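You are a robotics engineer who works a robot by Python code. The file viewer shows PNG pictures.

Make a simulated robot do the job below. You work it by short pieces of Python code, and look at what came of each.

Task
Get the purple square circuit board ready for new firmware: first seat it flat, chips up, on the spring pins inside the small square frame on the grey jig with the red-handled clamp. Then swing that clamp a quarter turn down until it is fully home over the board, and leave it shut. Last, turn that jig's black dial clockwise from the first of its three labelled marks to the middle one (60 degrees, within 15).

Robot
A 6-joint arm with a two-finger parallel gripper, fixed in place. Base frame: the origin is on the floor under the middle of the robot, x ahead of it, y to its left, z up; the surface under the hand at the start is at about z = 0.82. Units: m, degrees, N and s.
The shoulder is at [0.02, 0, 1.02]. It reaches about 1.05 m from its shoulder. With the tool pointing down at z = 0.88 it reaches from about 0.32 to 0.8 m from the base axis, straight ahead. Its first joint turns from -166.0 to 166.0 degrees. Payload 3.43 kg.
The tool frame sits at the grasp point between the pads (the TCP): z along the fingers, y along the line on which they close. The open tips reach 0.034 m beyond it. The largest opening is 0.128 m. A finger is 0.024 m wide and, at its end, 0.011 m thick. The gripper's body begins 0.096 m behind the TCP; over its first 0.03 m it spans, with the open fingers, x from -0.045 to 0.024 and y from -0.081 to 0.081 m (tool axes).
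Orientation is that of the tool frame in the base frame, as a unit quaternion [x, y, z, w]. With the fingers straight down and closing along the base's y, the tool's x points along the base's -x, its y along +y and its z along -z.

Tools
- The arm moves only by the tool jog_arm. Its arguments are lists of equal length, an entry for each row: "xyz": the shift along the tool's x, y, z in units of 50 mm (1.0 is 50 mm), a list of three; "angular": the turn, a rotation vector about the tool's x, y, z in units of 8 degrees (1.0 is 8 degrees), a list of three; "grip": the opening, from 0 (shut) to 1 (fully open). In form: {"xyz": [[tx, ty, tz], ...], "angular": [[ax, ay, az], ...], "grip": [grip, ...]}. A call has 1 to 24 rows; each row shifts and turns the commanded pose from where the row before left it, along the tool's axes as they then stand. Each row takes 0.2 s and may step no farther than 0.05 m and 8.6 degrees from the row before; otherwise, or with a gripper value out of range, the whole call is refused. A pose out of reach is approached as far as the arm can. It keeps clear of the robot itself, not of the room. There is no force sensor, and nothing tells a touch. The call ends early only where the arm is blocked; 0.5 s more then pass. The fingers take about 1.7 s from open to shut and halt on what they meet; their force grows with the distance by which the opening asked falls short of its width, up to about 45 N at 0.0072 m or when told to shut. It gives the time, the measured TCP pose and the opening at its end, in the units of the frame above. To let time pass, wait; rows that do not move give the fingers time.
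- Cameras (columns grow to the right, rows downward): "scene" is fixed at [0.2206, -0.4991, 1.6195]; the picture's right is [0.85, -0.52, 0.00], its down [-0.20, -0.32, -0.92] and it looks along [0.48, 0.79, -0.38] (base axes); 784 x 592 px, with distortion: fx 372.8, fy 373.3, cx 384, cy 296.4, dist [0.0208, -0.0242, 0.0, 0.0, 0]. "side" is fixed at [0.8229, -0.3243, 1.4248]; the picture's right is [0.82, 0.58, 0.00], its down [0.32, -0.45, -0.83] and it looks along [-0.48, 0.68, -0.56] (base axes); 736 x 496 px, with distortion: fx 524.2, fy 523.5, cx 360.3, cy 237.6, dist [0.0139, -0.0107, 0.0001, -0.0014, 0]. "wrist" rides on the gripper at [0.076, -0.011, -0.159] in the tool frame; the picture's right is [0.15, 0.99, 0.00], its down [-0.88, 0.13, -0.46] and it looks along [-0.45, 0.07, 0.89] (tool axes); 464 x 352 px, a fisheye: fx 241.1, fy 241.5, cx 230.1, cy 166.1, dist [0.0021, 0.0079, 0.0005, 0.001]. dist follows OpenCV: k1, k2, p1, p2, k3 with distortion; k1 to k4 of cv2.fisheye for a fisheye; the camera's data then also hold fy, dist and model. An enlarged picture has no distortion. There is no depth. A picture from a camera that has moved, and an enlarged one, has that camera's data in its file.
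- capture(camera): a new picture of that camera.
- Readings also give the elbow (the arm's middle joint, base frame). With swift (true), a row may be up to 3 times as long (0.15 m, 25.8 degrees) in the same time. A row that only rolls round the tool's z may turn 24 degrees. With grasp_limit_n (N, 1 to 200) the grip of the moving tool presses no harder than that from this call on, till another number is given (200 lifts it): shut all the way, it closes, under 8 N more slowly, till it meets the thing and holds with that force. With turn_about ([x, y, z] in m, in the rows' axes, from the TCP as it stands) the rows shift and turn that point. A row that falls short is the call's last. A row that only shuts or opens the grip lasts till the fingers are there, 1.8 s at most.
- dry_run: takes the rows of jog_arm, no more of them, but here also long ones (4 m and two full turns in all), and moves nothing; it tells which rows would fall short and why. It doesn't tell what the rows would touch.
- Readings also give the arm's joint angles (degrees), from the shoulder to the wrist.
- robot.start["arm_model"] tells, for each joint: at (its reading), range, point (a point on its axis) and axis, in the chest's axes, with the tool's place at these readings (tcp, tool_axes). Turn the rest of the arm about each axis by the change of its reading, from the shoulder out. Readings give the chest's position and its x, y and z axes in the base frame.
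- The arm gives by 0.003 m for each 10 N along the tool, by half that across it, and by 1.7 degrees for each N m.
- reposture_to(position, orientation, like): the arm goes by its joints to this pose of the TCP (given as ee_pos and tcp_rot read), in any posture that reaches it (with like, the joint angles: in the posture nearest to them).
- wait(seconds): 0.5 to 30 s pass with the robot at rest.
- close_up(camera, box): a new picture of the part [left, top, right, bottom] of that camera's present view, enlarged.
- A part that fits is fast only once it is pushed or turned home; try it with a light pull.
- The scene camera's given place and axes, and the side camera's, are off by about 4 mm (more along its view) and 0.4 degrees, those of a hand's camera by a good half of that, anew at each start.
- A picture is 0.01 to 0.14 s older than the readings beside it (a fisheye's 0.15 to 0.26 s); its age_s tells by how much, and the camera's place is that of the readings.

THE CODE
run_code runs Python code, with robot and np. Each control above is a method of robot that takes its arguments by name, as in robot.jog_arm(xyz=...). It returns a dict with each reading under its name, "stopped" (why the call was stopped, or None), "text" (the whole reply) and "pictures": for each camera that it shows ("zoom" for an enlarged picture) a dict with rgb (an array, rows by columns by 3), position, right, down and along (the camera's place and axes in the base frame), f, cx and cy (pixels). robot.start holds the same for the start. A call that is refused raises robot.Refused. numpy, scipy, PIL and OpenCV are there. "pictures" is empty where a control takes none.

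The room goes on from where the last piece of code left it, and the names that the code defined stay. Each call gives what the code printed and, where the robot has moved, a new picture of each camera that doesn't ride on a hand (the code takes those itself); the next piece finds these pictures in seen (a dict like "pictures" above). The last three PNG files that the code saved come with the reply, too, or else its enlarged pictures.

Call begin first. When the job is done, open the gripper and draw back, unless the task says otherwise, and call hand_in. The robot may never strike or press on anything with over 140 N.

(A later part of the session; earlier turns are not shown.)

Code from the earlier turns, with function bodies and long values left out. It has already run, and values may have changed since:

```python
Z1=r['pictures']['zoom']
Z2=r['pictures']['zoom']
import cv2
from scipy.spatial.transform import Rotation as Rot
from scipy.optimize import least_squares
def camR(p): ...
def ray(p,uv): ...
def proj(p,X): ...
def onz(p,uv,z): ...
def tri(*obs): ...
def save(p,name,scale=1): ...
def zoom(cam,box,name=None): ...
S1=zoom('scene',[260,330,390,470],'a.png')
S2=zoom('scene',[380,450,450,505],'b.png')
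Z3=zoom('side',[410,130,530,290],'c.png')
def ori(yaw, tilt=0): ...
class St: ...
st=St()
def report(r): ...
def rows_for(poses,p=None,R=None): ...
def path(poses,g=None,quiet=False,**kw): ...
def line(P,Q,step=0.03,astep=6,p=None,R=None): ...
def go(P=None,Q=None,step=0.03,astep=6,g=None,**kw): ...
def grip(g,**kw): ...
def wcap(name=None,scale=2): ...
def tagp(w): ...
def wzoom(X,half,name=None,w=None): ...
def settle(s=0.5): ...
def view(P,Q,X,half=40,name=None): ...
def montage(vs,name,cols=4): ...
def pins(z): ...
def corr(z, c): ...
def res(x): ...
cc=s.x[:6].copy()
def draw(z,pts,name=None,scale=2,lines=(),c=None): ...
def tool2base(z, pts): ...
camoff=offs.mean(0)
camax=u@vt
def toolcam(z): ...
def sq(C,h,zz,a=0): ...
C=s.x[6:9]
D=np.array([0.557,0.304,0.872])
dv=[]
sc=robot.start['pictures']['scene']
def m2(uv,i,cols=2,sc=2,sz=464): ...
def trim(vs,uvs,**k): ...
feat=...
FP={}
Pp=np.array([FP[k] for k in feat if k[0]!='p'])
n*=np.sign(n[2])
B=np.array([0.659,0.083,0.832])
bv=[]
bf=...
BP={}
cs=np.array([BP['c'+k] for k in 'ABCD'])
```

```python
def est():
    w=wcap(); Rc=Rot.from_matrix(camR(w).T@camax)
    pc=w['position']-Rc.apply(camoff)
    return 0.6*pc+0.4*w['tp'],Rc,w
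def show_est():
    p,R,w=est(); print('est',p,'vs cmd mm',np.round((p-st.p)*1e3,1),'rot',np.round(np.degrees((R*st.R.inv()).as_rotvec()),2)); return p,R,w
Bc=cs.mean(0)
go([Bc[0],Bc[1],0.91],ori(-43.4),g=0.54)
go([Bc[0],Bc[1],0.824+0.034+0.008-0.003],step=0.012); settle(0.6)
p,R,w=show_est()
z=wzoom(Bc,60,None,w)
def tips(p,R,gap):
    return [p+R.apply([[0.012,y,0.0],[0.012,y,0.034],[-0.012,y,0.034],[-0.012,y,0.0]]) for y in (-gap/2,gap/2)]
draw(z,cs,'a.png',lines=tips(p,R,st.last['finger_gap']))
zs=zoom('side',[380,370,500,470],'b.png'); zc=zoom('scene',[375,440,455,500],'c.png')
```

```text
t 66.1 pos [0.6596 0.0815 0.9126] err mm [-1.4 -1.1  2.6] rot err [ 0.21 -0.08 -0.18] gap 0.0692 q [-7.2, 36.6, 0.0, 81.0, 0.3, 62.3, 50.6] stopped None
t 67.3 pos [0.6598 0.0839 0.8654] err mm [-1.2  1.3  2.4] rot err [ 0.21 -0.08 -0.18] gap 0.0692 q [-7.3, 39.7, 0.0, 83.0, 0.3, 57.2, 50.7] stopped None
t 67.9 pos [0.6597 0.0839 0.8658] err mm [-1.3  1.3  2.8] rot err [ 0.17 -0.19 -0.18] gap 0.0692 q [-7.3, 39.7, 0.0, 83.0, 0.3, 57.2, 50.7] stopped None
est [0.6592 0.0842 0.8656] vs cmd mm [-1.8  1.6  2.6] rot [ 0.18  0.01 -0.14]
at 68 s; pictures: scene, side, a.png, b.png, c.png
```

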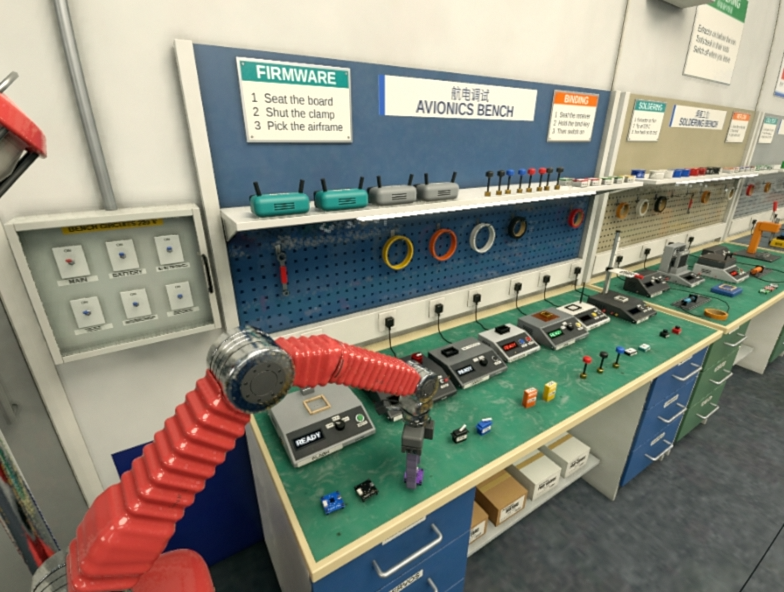

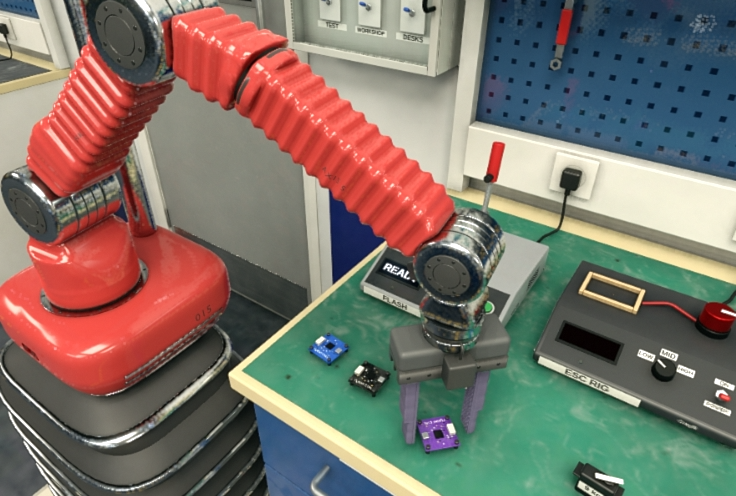

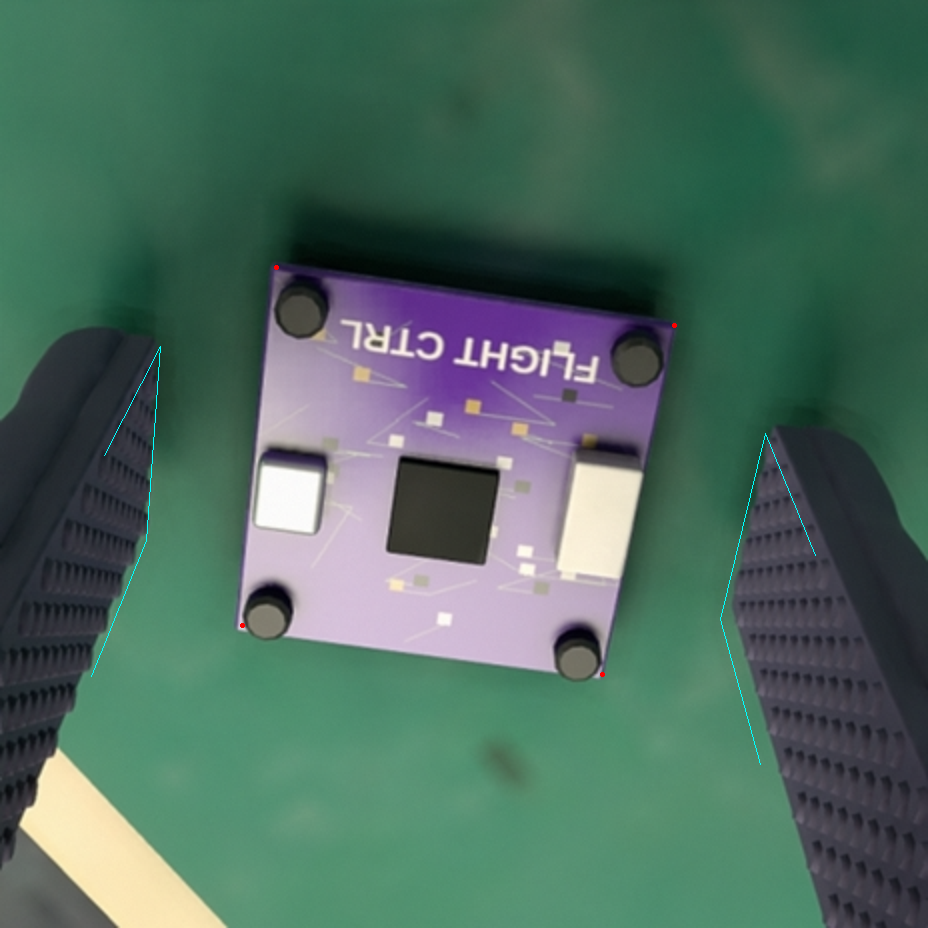

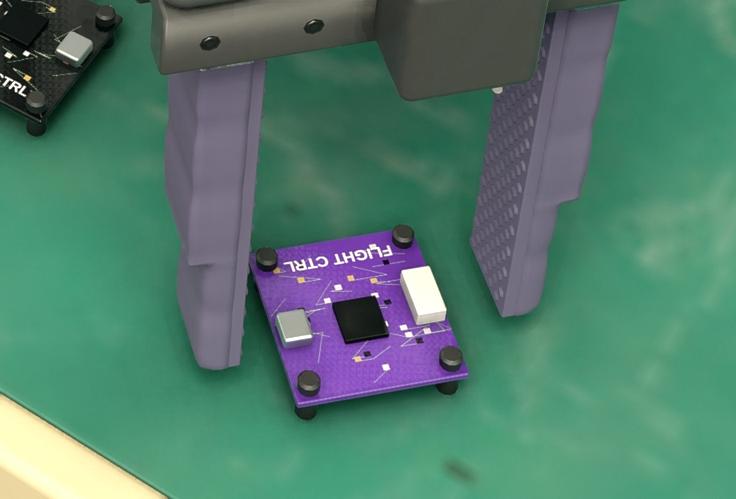

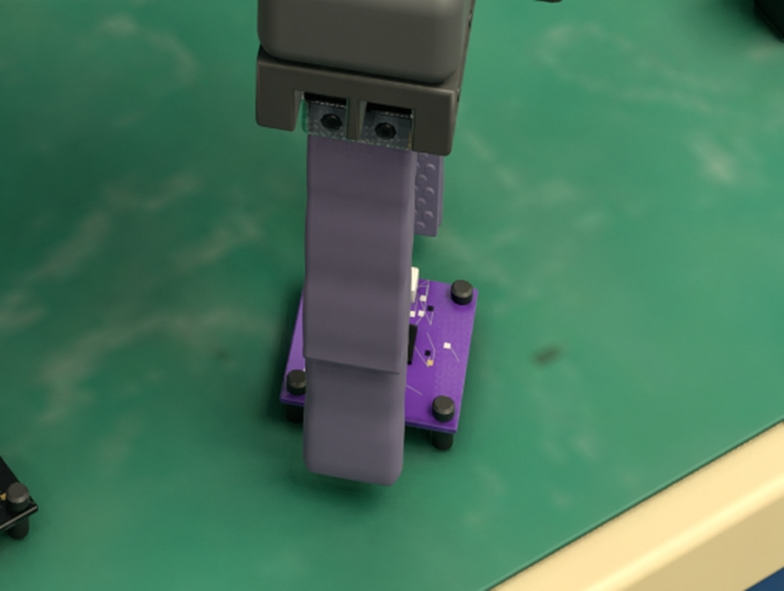

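```python
def fixc(p,c):
    q=dict(p); Dd=Rot.from_rotvec(np.radians(c[:3])); q['position']=np.array(p['position'])+np.array(c[3:6])*1e-3
    for k in ('right','down','along'): q[k]=Dd.apply(p[k])
    return q
def fitc(obs):
    def f(c):
        r=[]
        for p,uv,X in obs:
            q=fixc(p,c); r+=list((proj(q,X)[0]-uv)/p['f']*np.linalg.norm(X-q['position'])*1e3/0.5)
        return np.r_[r,c[:3]/0.4,c[3:]/5]
    s=least_squares(f,np.zeros(6)); print(s.x,'res mm',np.round(s.fun[:-6]*0.5,1)); return s.x
ptr_in=FP['pin']; hexa=np.mean([FP['h%d'%i] for i in (1,2,3,4)],0)
side_c=fitc([(Z2,(255,174),BP['sA']),(Z2,(406,149),BP['sB']),(Z2,(460,285),BP['sC']),(Z2,(302,312),BP['sD']),(Z3,(344,375),C),(Z1,(373,272),C),(Z3,(329,468),hexa),(Z1,(363,340),hexa)])
scene_c=fitc([(S2,(288,306),BP['sA']),(S2,(314,180),BP['sB']),(S2,(470,207),BP['sC']),(S2,(449,336),BP['sD']),(S1,(356,319),C),(S1,(437,373),hexa)])
q=corr(z,cc); zs_=fixc(zs,side_c)
for a,b in [((773,430),(470,243)),((732,608),(503,317)),((147,535),(240,365)),((302,309),(266,256)),((578,656),(451,356))]:
    X,e=tri((q,m2(a,0)),(zs_,b)); print(X,e*1e3,'tool',R.inv().apply(X-p))
for n,a,b in [('BL',(321,322),(297,302)),('BR',(420,356),(381,274)),('FR',(371,411),(416,321)),('FL',(268,374),(331,351)),('handle top',(458,41),(286,51)),('pad',(421,153),(308,137)),('pins',(344,375),(356,319)),('hub',(409,268),(314,227))]:
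    print(n,*tri((fixc(Z3,side_c),a),(fixc(S1,scene_c),b)))
```

```text
[-0.0932 -0.2153  0.1313  4.4224 -7.1644  4.1331] res mm [-0.1  0.2  0.1 -0.   0.  -0.1 -0.1  0.3 -0.4  0.2 -0.1  0.7  0.6 -0.8
  0.1 -0.5]
[ 0.3436  0.2325 -0.3259 -1.2166  2.2043 -0.9216] res mm [-0.1  0.8 -0.5  0.1 -0.2 -0.5  0.4 -0.  -0.2  1.   0.6 -1.5]
[0.6766 0.1183 0.8262] [0.066 0.066] tool [0.0107 0.0366 0.0395]
[0.694  0.1023 0.8261] [0.0884 0.0884] tool [-0.0129  0.037   0.0396]
[0.6448 0.0493 0.8263] [0.0261 0.0261] tool [-0.0137 -0.0353  0.0392]
[0.6335 0.0819 0.8267] [0.1966 0.1966] tool [ 0.017  -0.0195  0.039 ]
[0.6883 0.0832 0.8268] [0.0836 0.0836] tool [-0.0219  0.0192  0.0388]
BL [0.4973 0.4425 0.8853] [0.0001 0.0001]
BR [0.5619 0.4401 0.8868] [0.0007 0.0007]
FR [0.5617 0.3758 0.8863] [0.0001 0.0001]
FL [0.4977 0.3756 0.8866] [0.001 0.001]
handle top [0.5295 0.511  1.0513] [0.0001 0.0001]
pad [0.5296 0.4798 0.994 ] [0.0005 0.0005]
pins [0.5294 0.4102 0.8782] [0.0003 0.0003]
hub [0.5298 0.488  0.9117] [0.0005 0.0005]
at 68 s; pictures: none, as the robot has not moved
```

```python
TIP=0.0394  # tip reach in my wrist-camera measuring frame
go(st.p+st.R.apply([-0.0014,-0.0009,0.0062]),step=0.003); settle(0.6)
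p,R,w=show_est()
z=wzoom(Bc,60,None,w); save(z,'a.png',2)
zs=zoom('side',[395,400,485,470],'b.png'); zf=zoom('scene',[295,385,340,420],'c.png')
```

```text
t 69.0 pos [0.6622 0.0804 0.859 ] err mm [ 0.8 -0.6  2.2] rot err [ 0.21 -0.08 -0.18] gap 0.0692 q [-7.1, 40.2, 0.0, 83.1, 0.3, 56.6, 50.4] stopped None
t 69.6 pos [0.6622 0.0806 0.859 ] err mm [ 0.8 -0.4  2.2] rot err [ 0.21 -0.08 -0.18] gap 0.0692 q [-7.1, 40.2, 0.0, 83.1, 0.3, 56.6, 50.4] stopped None
est [0.6616 0.081  0.8588] vs cmd mm [0.2 0.  2. ] rot [ 0.19  0.01 -0.11]
at 70 s; pictures: scene, side, a.png, b.png, c.png
```

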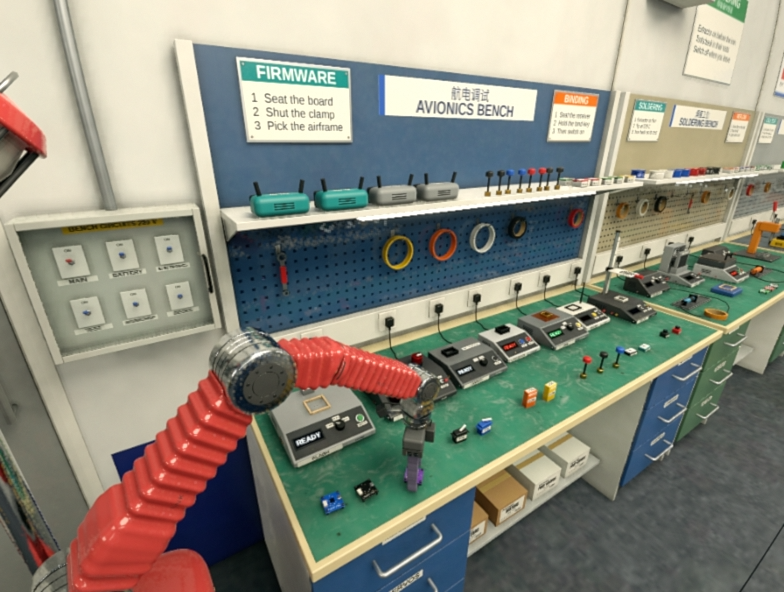

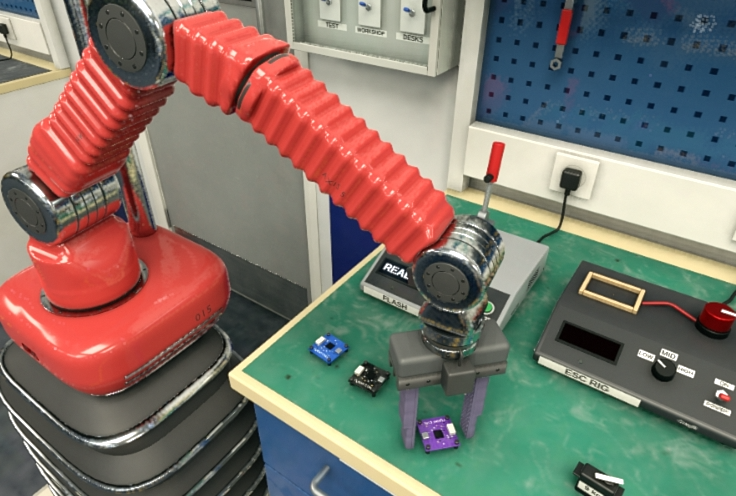

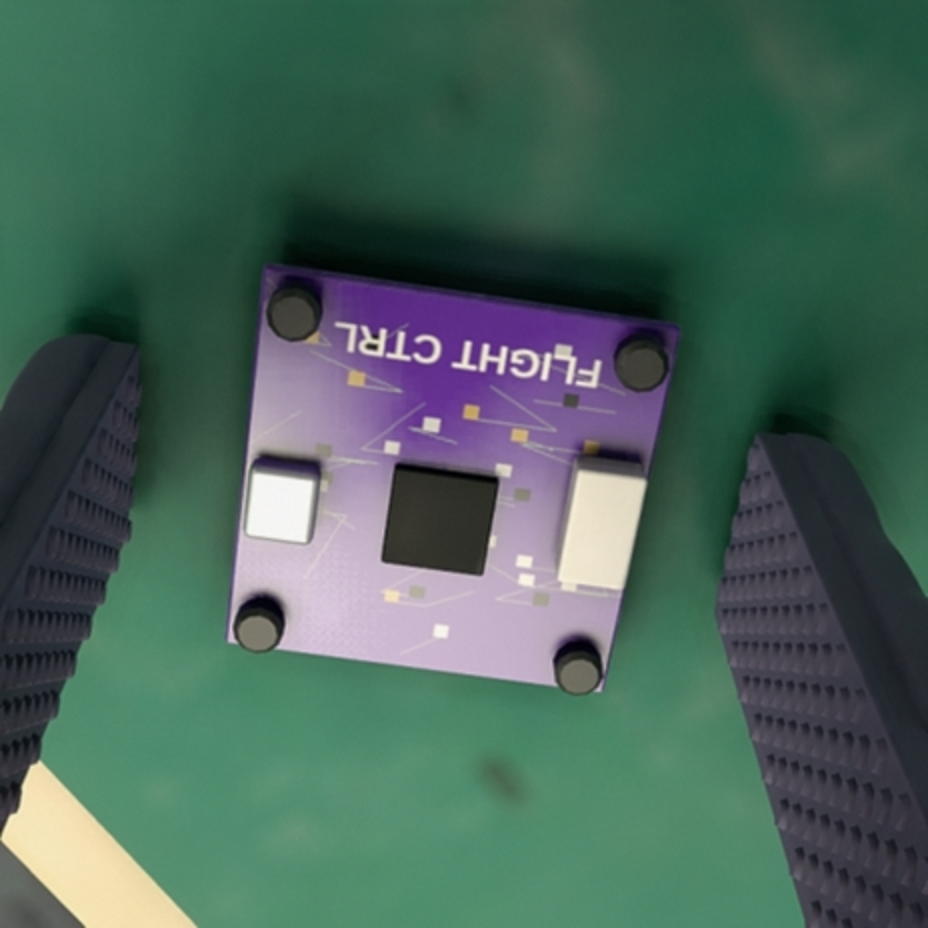

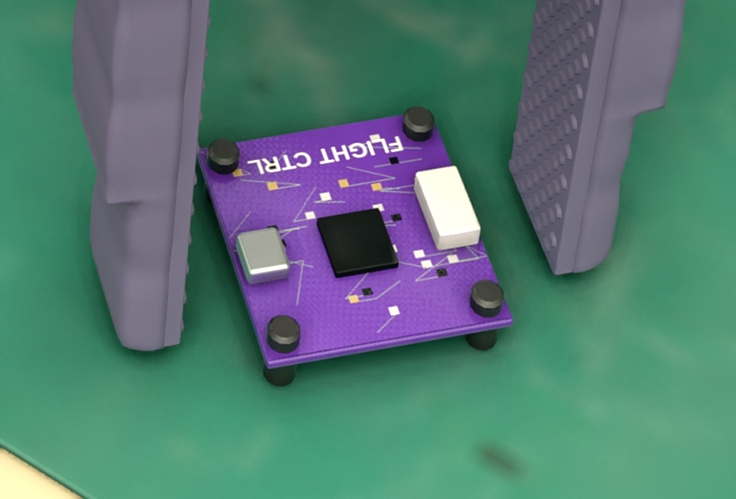

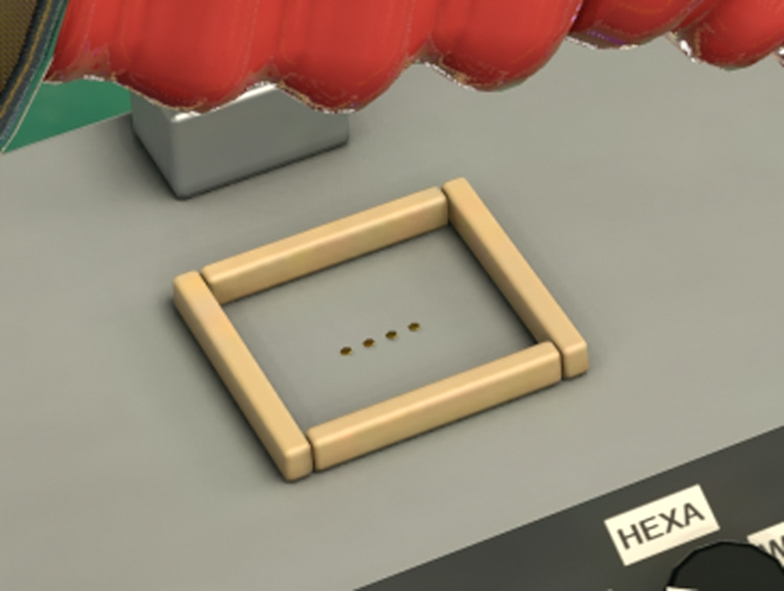

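```python
q=corr(z,cc); zs_=fixc(zs,side_c)
for a,b in [((758,436),(510,171)),((715,608),(557,274)),((130,540),(180,342)),((293,313),(223,153)),((578,670),(487,296)),((441,631),(394,311))]:
    X,e=tri((q,m2(a,0)),(zs_,b)); print(X,e*1e3,'tool',R.inv().apply(X-p))
def height(p,top,bot,z0):
    X=onz(p,top,z0); o,d=ray(p,bot); t=((X-o)[:2]@d[:2])/(d[:2]@d[:2]); return X,o+t*d
zf_=fixc(zf,scene_c)
print(height(zf_,(287,452),(288,482),0.886),height(zf_,(587,343),(586,373),0.886))
print('pcb',height(zs_,(400,339),(399,347),0.824))
def Hh(p,tl): return [onz(p,uv,0.8855) for uv in tl]
print(Hh(zf_,[(172,281),(465,175),(589,342),(286,453)]))
```

```text
[0.6785 0.1152 0.8196] [0.4276 0.4276] tool [0.0112 0.0364 0.0393]
[0.6953 0.0997 0.8194] [0.0541 0.0541] tool [-0.0117  0.0367  0.0394]
[0.6463 0.0466 0.8204] [0.4364 0.4364] tool [-0.0127 -0.0356  0.0383]
[0.6343 0.0814 0.8273] [0.1381 0.1381] tool [ 0.02   -0.0186  0.0315]
[0.6889 0.0828 0.8273] [0.2544 0.2544] tool [-0.0186  0.02    0.0315]
[0.676  0.0717 0.8251] [0.2513 0.2513] tool [-0.017   0.0031  0.0336]
(array([0.4973, 0.3775, 0.886 ]), array([0.4969, 0.3776, 0.8786])) (array([0.5621, 0.3766, 0.886 ]), array([0.5615, 0.3768, 0.8785]))
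pcb (array([0.6791, 0.0678, 0.824 ]), array([0.6792, 0.0678, 0.8216]))
[array([0.4969, 0.4419, 0.8855]), array([0.5631, 0.4426, 0.8855]), array([0.5629, 0.3772, 0.8855]), array([0.4972, 0.3779, 0.8855])]
at 70 s; pictures: none, as the robot has not moved
```

```python
go(st.p+[0,0,0.001],step=0.003); settle(0.5)
p,R,w=show_est()
grip(0.0,grasp_limit_n=15); settle(0.8)
p,R,w=show_est()
zs1=zoom('side',[395,400,485,470],'a.png')
```

```text
t 70.1 pos [0.6615 0.0807 0.8596] err mm [ 0.1 -0.3  1.8] rot err [ 0.17 -0.19 -0.18] gap 0.0692 q [-7.1, 40.2, 0.0, 82.9, 0.3, 56.8, 50.4] stopped None
t 70.6 pos [0.6615 0.0807 0.8596] err mm [ 0.1 -0.3  1.8] rot err [ 0.17 -0.19 -0.18] gap 0.0692 q [-7.1, 40.2, 0.0, 82.9, 0.3, 56.8, 50.4] stopped None
est [0.6612 0.0811 0.86  ] vs cmd mm [-0.2  0.1  2.2] rot [ 0.27 -0.08 -0.  ]
t 73.3 pos [0.661  0.0809 0.8596] err mm [-0.4 -0.1  1.8] rot err [-0.19 -0.17 -0.03] gap 0.0452 q [-7.2, 40.0, 0.0, 83.2, -0.1, 56.5, 50.8] stopped None
t 74.1 pos [0.661  0.0809 0.8595] err mm [-0.4 -0.1  1.7] rot err [-0.19 -0.17 -0.03] gap 0.0452 q [-7.2, 40.0, 0.0, 83.2, -0.1, 56.5, 50.8] stopped None
est [0.6611 0.0813 0.8596] vs cmd mm [-0.2  0.3  1.8] rot [-0.09 -0.2  -0.08]
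at 74 s; pictures: scene, side, a.png
```

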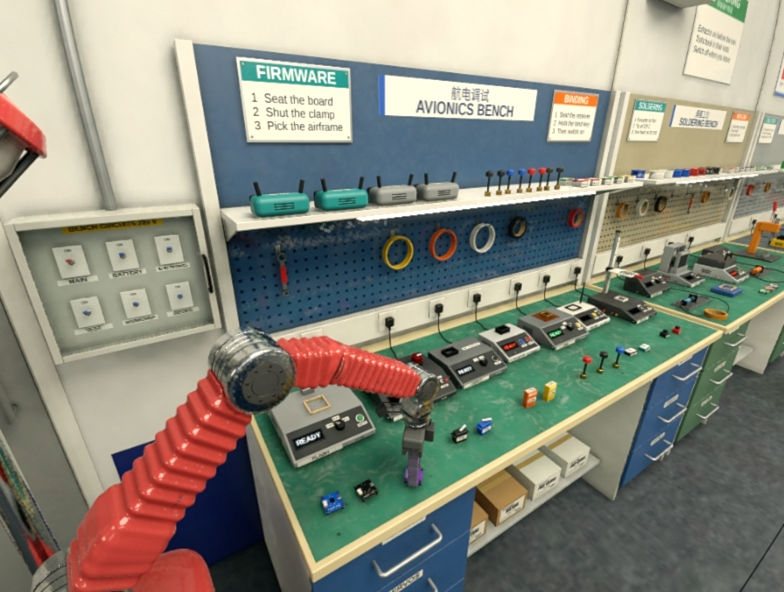

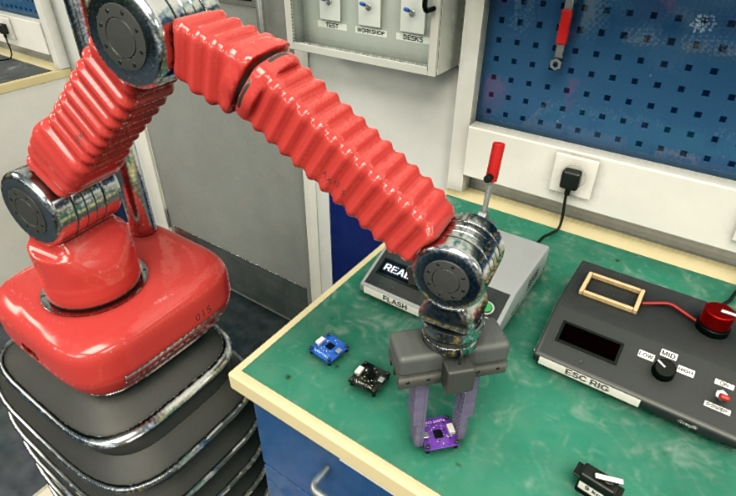

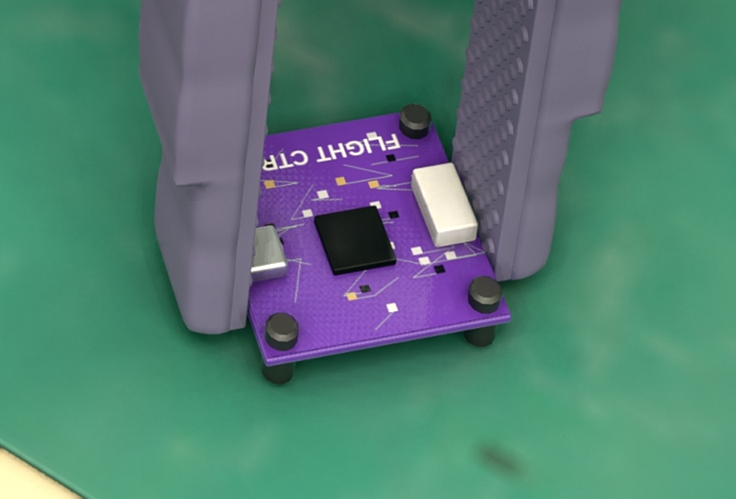

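```python
p_grasp=p.copy()
HB=[175,95,285,180]
h0=tagp(zoom('wrist',HB))
go(st.p+[0,0,0.02],step=0.005); settle(0.6)
h1=tagp(zoom('wrist',HB))
montage([cv2.resize(v['rgb'],None,fx=2,fy=2,interpolation=cv2.INTER_CUBIC) for v in (h0,h1)],'a.png',2)
zoom('side',[395,385,495,465],'b.png');
```

```text
t 75.5 pos [0.6619 0.0808 0.8808] err mm [ 0.5 -0.2  3. ] rot err [-0.19 -0.17 -0.03] gap 0.0452 q [-7.2, 38.7, 0.0, 82.3, -0.1, 58.7, 50.7] stopped None
t 76.1 pos [0.6619 0.0808 0.8806] err mm [ 0.5 -0.2  2.8] rot err [-0.19 -0.17 -0.03] gap 0.0452 q [-7.2, 38.7, 0.0, 82.3, -0.1, 58.7, 50.7] stopped None
at 76 s; pictures: scene, side, a.png, b.png
```

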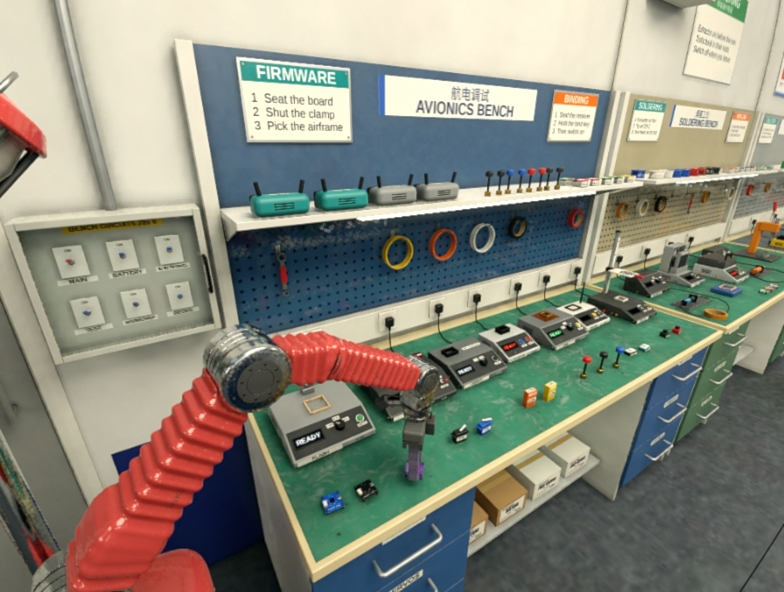

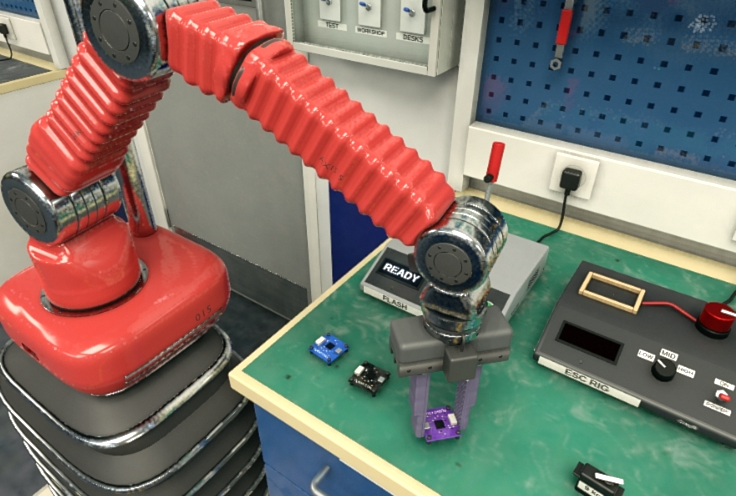

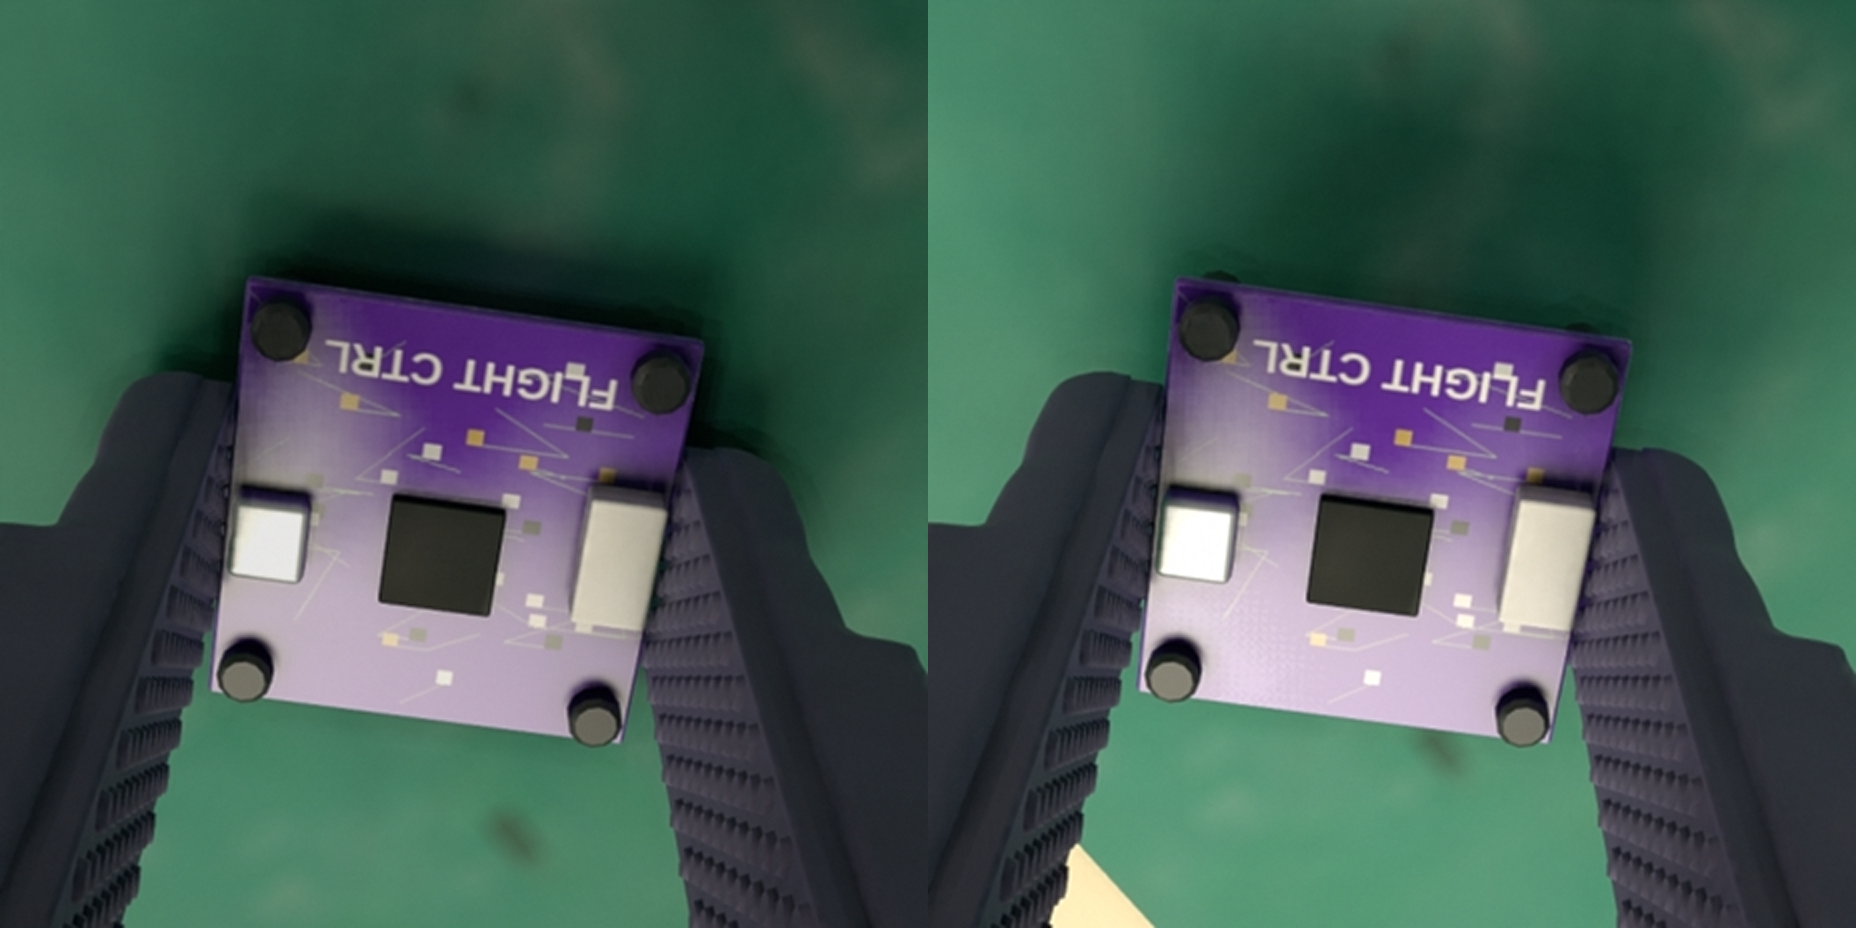

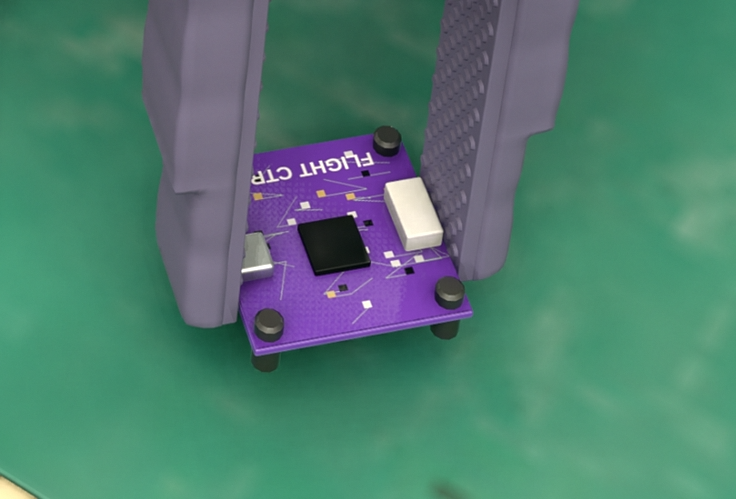

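```python
qt=corr(toolcam(h1),cc)
ct=np.array([onz(qt,m2(uv,1),0.0351) for uv in [(1176,281),(1632,342),(1549,743),(1139,690)]]); print(ct,ct.mean(0))
for i in range(4):
    d=ct[(i+1)%4]-ct[i]; print(np.linalg.norm(d),np.degrees(np.arctan2(d[1],d[0])))
boff=ct.mean(0)
go([0.65,0.10,0.975],step=0.02)
go([0.57,0.22,0.975],ori(90),step=0.02,astep=6)
go([0.5295,0.405,0.97],ori(90),step=0.02)
go([0.5295,0.4095,0.945],ori(90),step=0.008); settle(0.6)
p,R,w=show_est()
h2=tagp(zoom('wrist',[165,80,295,180]))
Fc=np.array([0.5295,0.410,0.878])
draw(h2,p+R.apply(ct),'a.png',lines=[sq(Fc,0.033,0.8857),sq(Fc,0.0275,0.8857)])
zoom('side',[420,205,510,275],'b.png'); zoom('scene',[290,378,345,420],'c.png');
```

```text
[[ 0.023  -0.0229  0.0351]
 [ 0.0237  0.0237  0.0351]
 [-0.0233  0.024   0.0351]
 [-0.0236 -0.0225  0.0351]] [-0.0001  0.0006  0.0351]
0.046680860363342194 89.13856707597992
0.0469917100226467 179.69629440997505
0.04645889757909721 -90.33198247844985
0.046560764603406773 -0.5741304246980855
t 77.5 pos [0.6481 0.1019 0.9792] err mm [-1.9  1.9  4.2] rot err [-0.19 -0.17 -0.03] gap 0.0452 q [-9.2, 32.1, 0.0, 78.7, -0.1, 68.9, 52.8] stopped None
t 82.6 pos [0.5698 0.2182 0.9765] err mm [-0.2 -1.8  1.5] rot err [-0. -0.  0.] gap 0.0452 q [-21.7, 25.8, 0.0, 88.9, 0.0, 65.3, -68.3] stopped None
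t 85.1 pos [0.5285 0.4051 0.9702] err mm [-1.   0.1  0.2] rot err [-0.08 -0.08 -0.08] gap 0.0452 q [-38.5, 34.5, 0.0, 75.7, -0.1, 69.8, -51.4] stopped None
t 86.3 pos [0.5291 0.4093 0.9463] err mm [-0.4 -0.2  1.3] rot err [ 0.    0.   -0.08] gap 0.0452 q [-38.8, 36.1, 0.0, 76.7, 0.0, 67.2, -51.1] stopped None
t 86.9 pos [0.5292 0.4093 0.9466] err mm [-0.3 -0.2  1.6] rot err [ 0.    0.   -0.08] gap 0.0452 q [-38.8, 36.1, 0.0, 76.8, 0.0, 67.2, -51.1] stopped None
est [0.529  0.4086 0.9469] vs cmd mm [-0.5 -0.9  1.9] rot [ 0.01  0.06 -0.03]
at 87 s; pictures: scene, side, a.png, b.png, c.png
```

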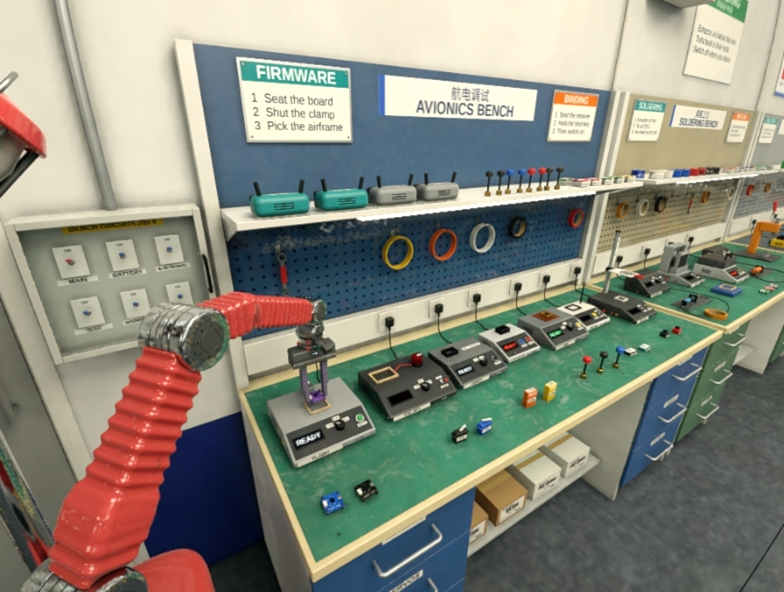

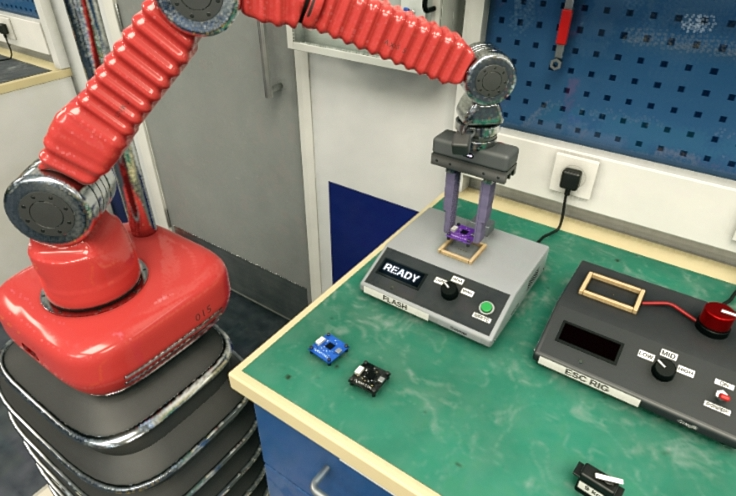

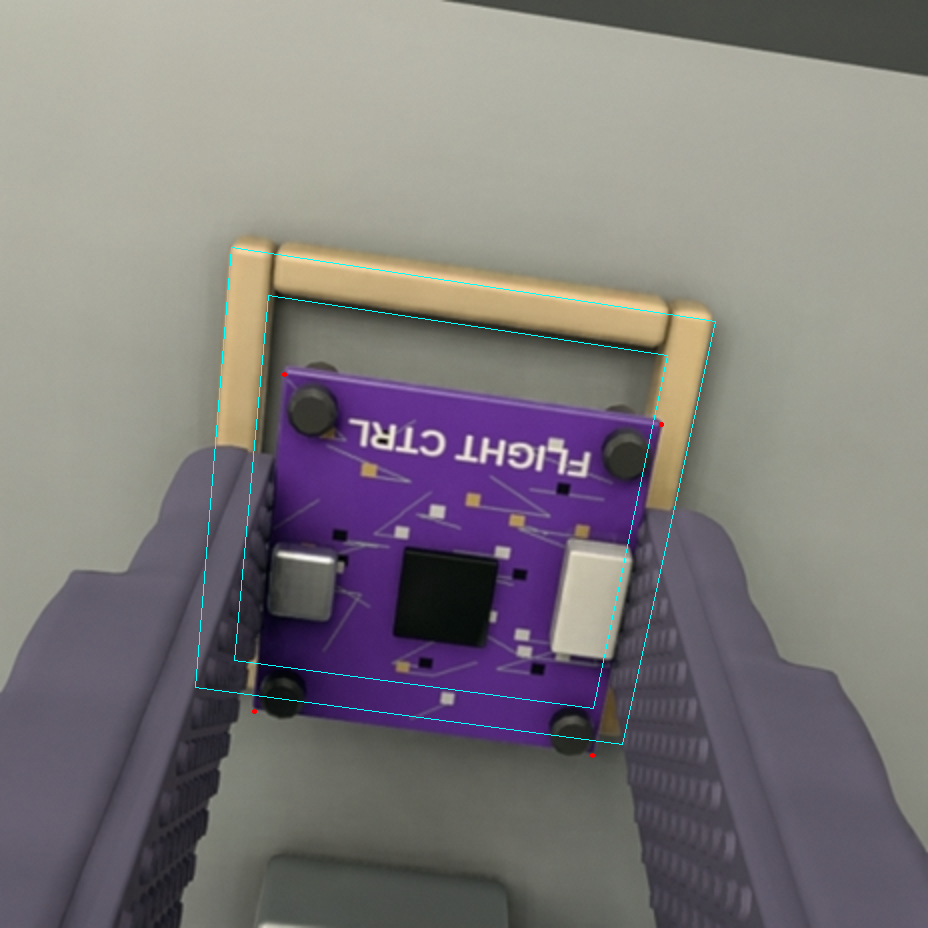

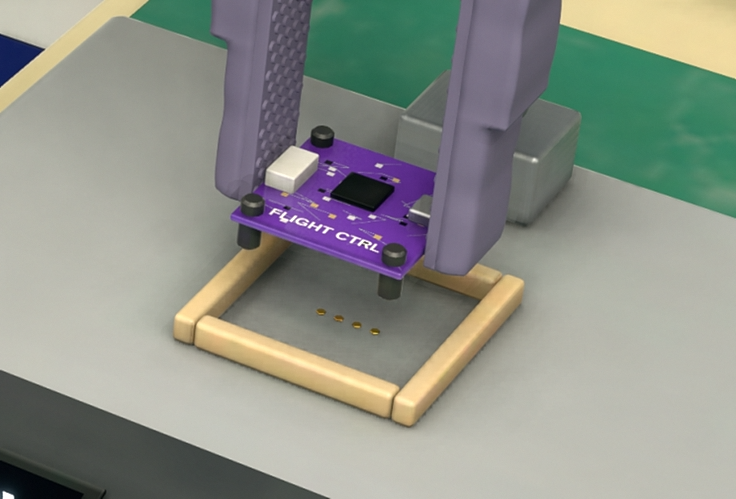

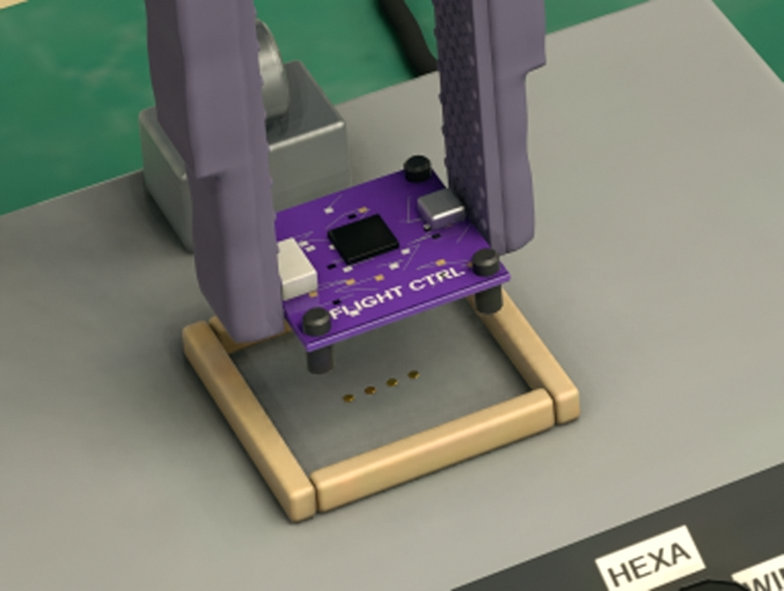

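```python
go(st.p+[0.0007,0.0006,-0.017],step=0.004); settle(0.6)
p,R,w=show_est()
h2=tagp(zoom('wrist',[165,80,295,180]))
draw(h2,p+R.apply(ct),'a.png',lines=[sq(Fc,0.033,0.8857),sq(Fc,0.0275,0.8857)])
zoom('side',[420,205,510,275],'b.png'); zoom('scene',[290,378,345,420],'c.png');
```

```text
t 88.4 pos [0.5303 0.4088 0.931 ] err mm [ 0.1 -1.3  3. ] rot err [ 0.    0.   -0.08] gap 0.0452 q [-38.8, 37.0, 0.0, 77.6, 0.0, 65.4, -51.1] stopped None
t 89.0 pos [0.5304 0.4087 0.931 ] err mm [ 0.2 -1.4  3. ] rot err [ 0.    0.   -0.08] gap 0.0452 q [-38.8, 37.0, 0.0, 77.6, 0.0, 65.4, -51.1] stopped None
est [0.5304 0.4093 0.9304] vs cmd mm [ 0.2 -0.8  2.4] rot [-0.01 -0.08  0.01]
at 89 s; pictures: scene, side, a.png, b.png, c.png
```

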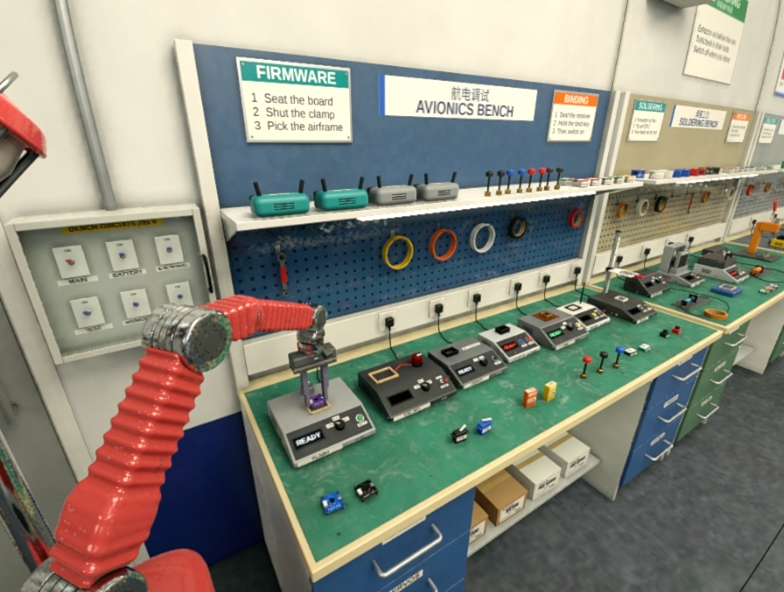

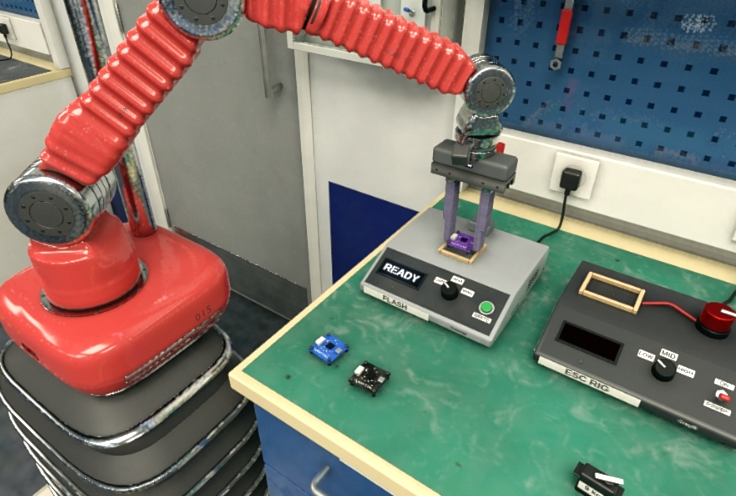

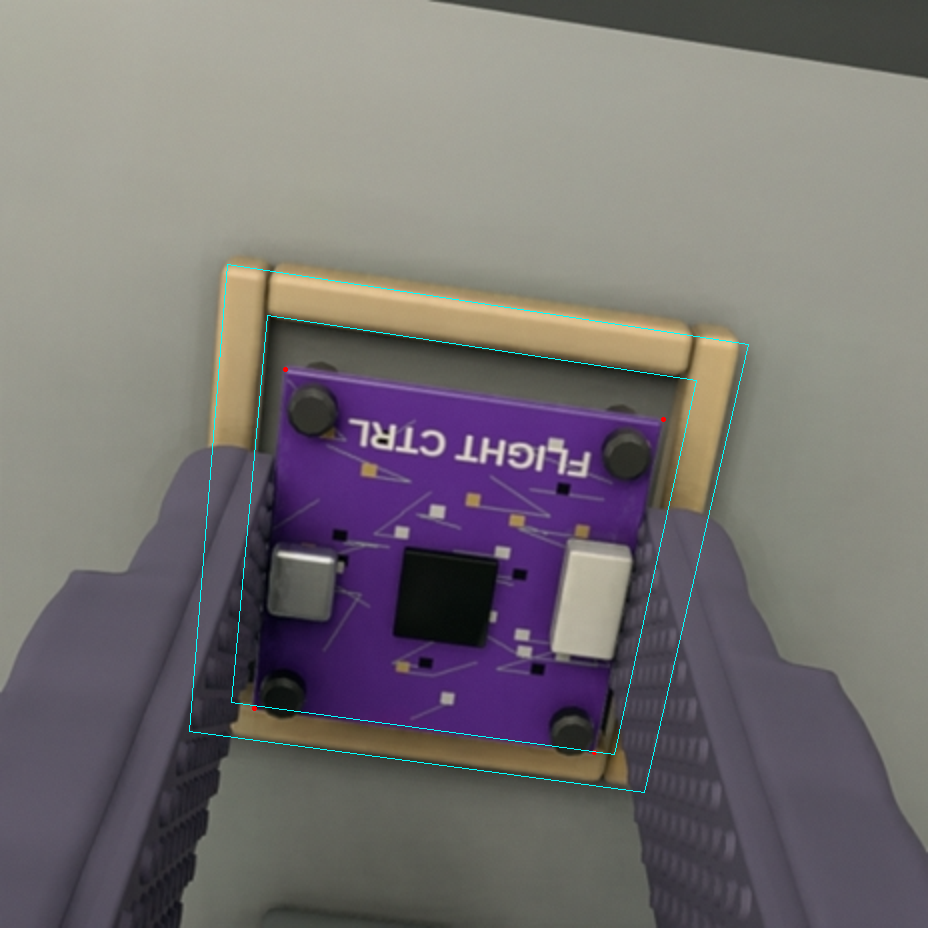

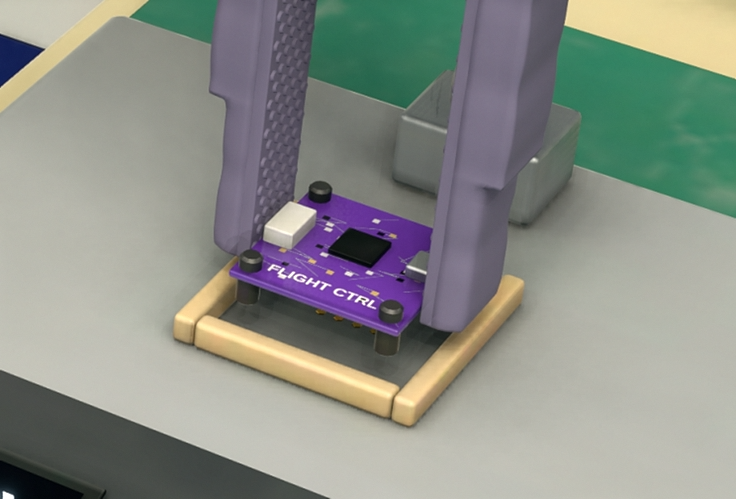

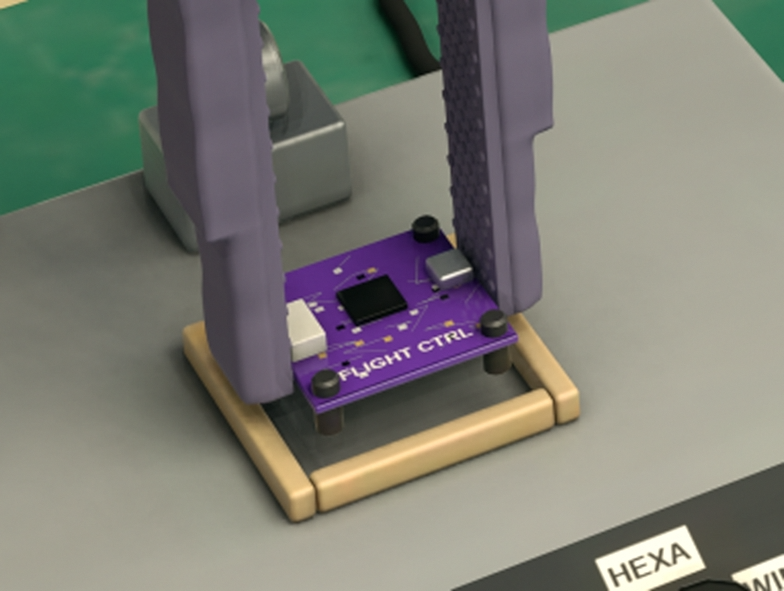

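```python
def gray(z): return cv2.cvtColor(z['rgb'],cv2.COLOR_RGB2GRAY).astype(np.float32)
def track(a,b,box):
    t=gray(a)[box[1]:box[3],box[0]:box[2]]; m=cv2.matchTemplate(gray(b),t,cv2.TM_CCOEFF_NORMED)
    _,v,_,(x,y)=cv2.minMaxLoc(m)
    sp=lambda l,c,r:(l-r)/(2*(l-2*c+r))
    return np.array([x+sp(*m[y,x-1:x+2])-box[0],y+sp(*m[y-1:y+2,x])-box[1]]),v
SB=[420,205,510,275]
ref=zoom('side',SB)
for dz in (0.003,0.002,0.0015):
    go(st.p-[0,0,dz],step=0.002,quiet=True); st.last=robot.wait(seconds=0.5); p,R,w=show_est()
    cur=zoom('side',SB); print('  board px',*track(ref,cur,(265,215,400,305)),' finger px',*track(ref,cur,(450,150,530,220)))
save(cur,'b.png'); zoom('scene',[290,378,345,420],'c.png');
```

```text
est [0.5296 0.4089 0.928 ] vs cmd mm [-0.6 -1.2  3. ] rot [ 0.01  0.05 -0.07]
  board px [-2.1762  9.3124] 0.9855824708938599  finger px [-2.2513  9.2316] 0.9054454565048218
est [0.53   0.4088 0.9248] vs cmd mm [-0.2 -1.3  1.8] rot [ 0.03 -0.03 -0.09]
  board px [-2.4958 16.2339] 0.9808841347694397  finger px [-3.1655 16.895 ] 0.837628960609436
est [0.5292 0.4104 0.9237] vs cmd mm [-1.   0.3  2.2] rot [-0.03 -0.02 -0.12]
  board px [-4.1445 20.3211] 0.9834519624710083  finger px [-5.2207 21.2482] 0.8250380158424377
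at 92 s; pictures: scene, side, b.png, c.png
```

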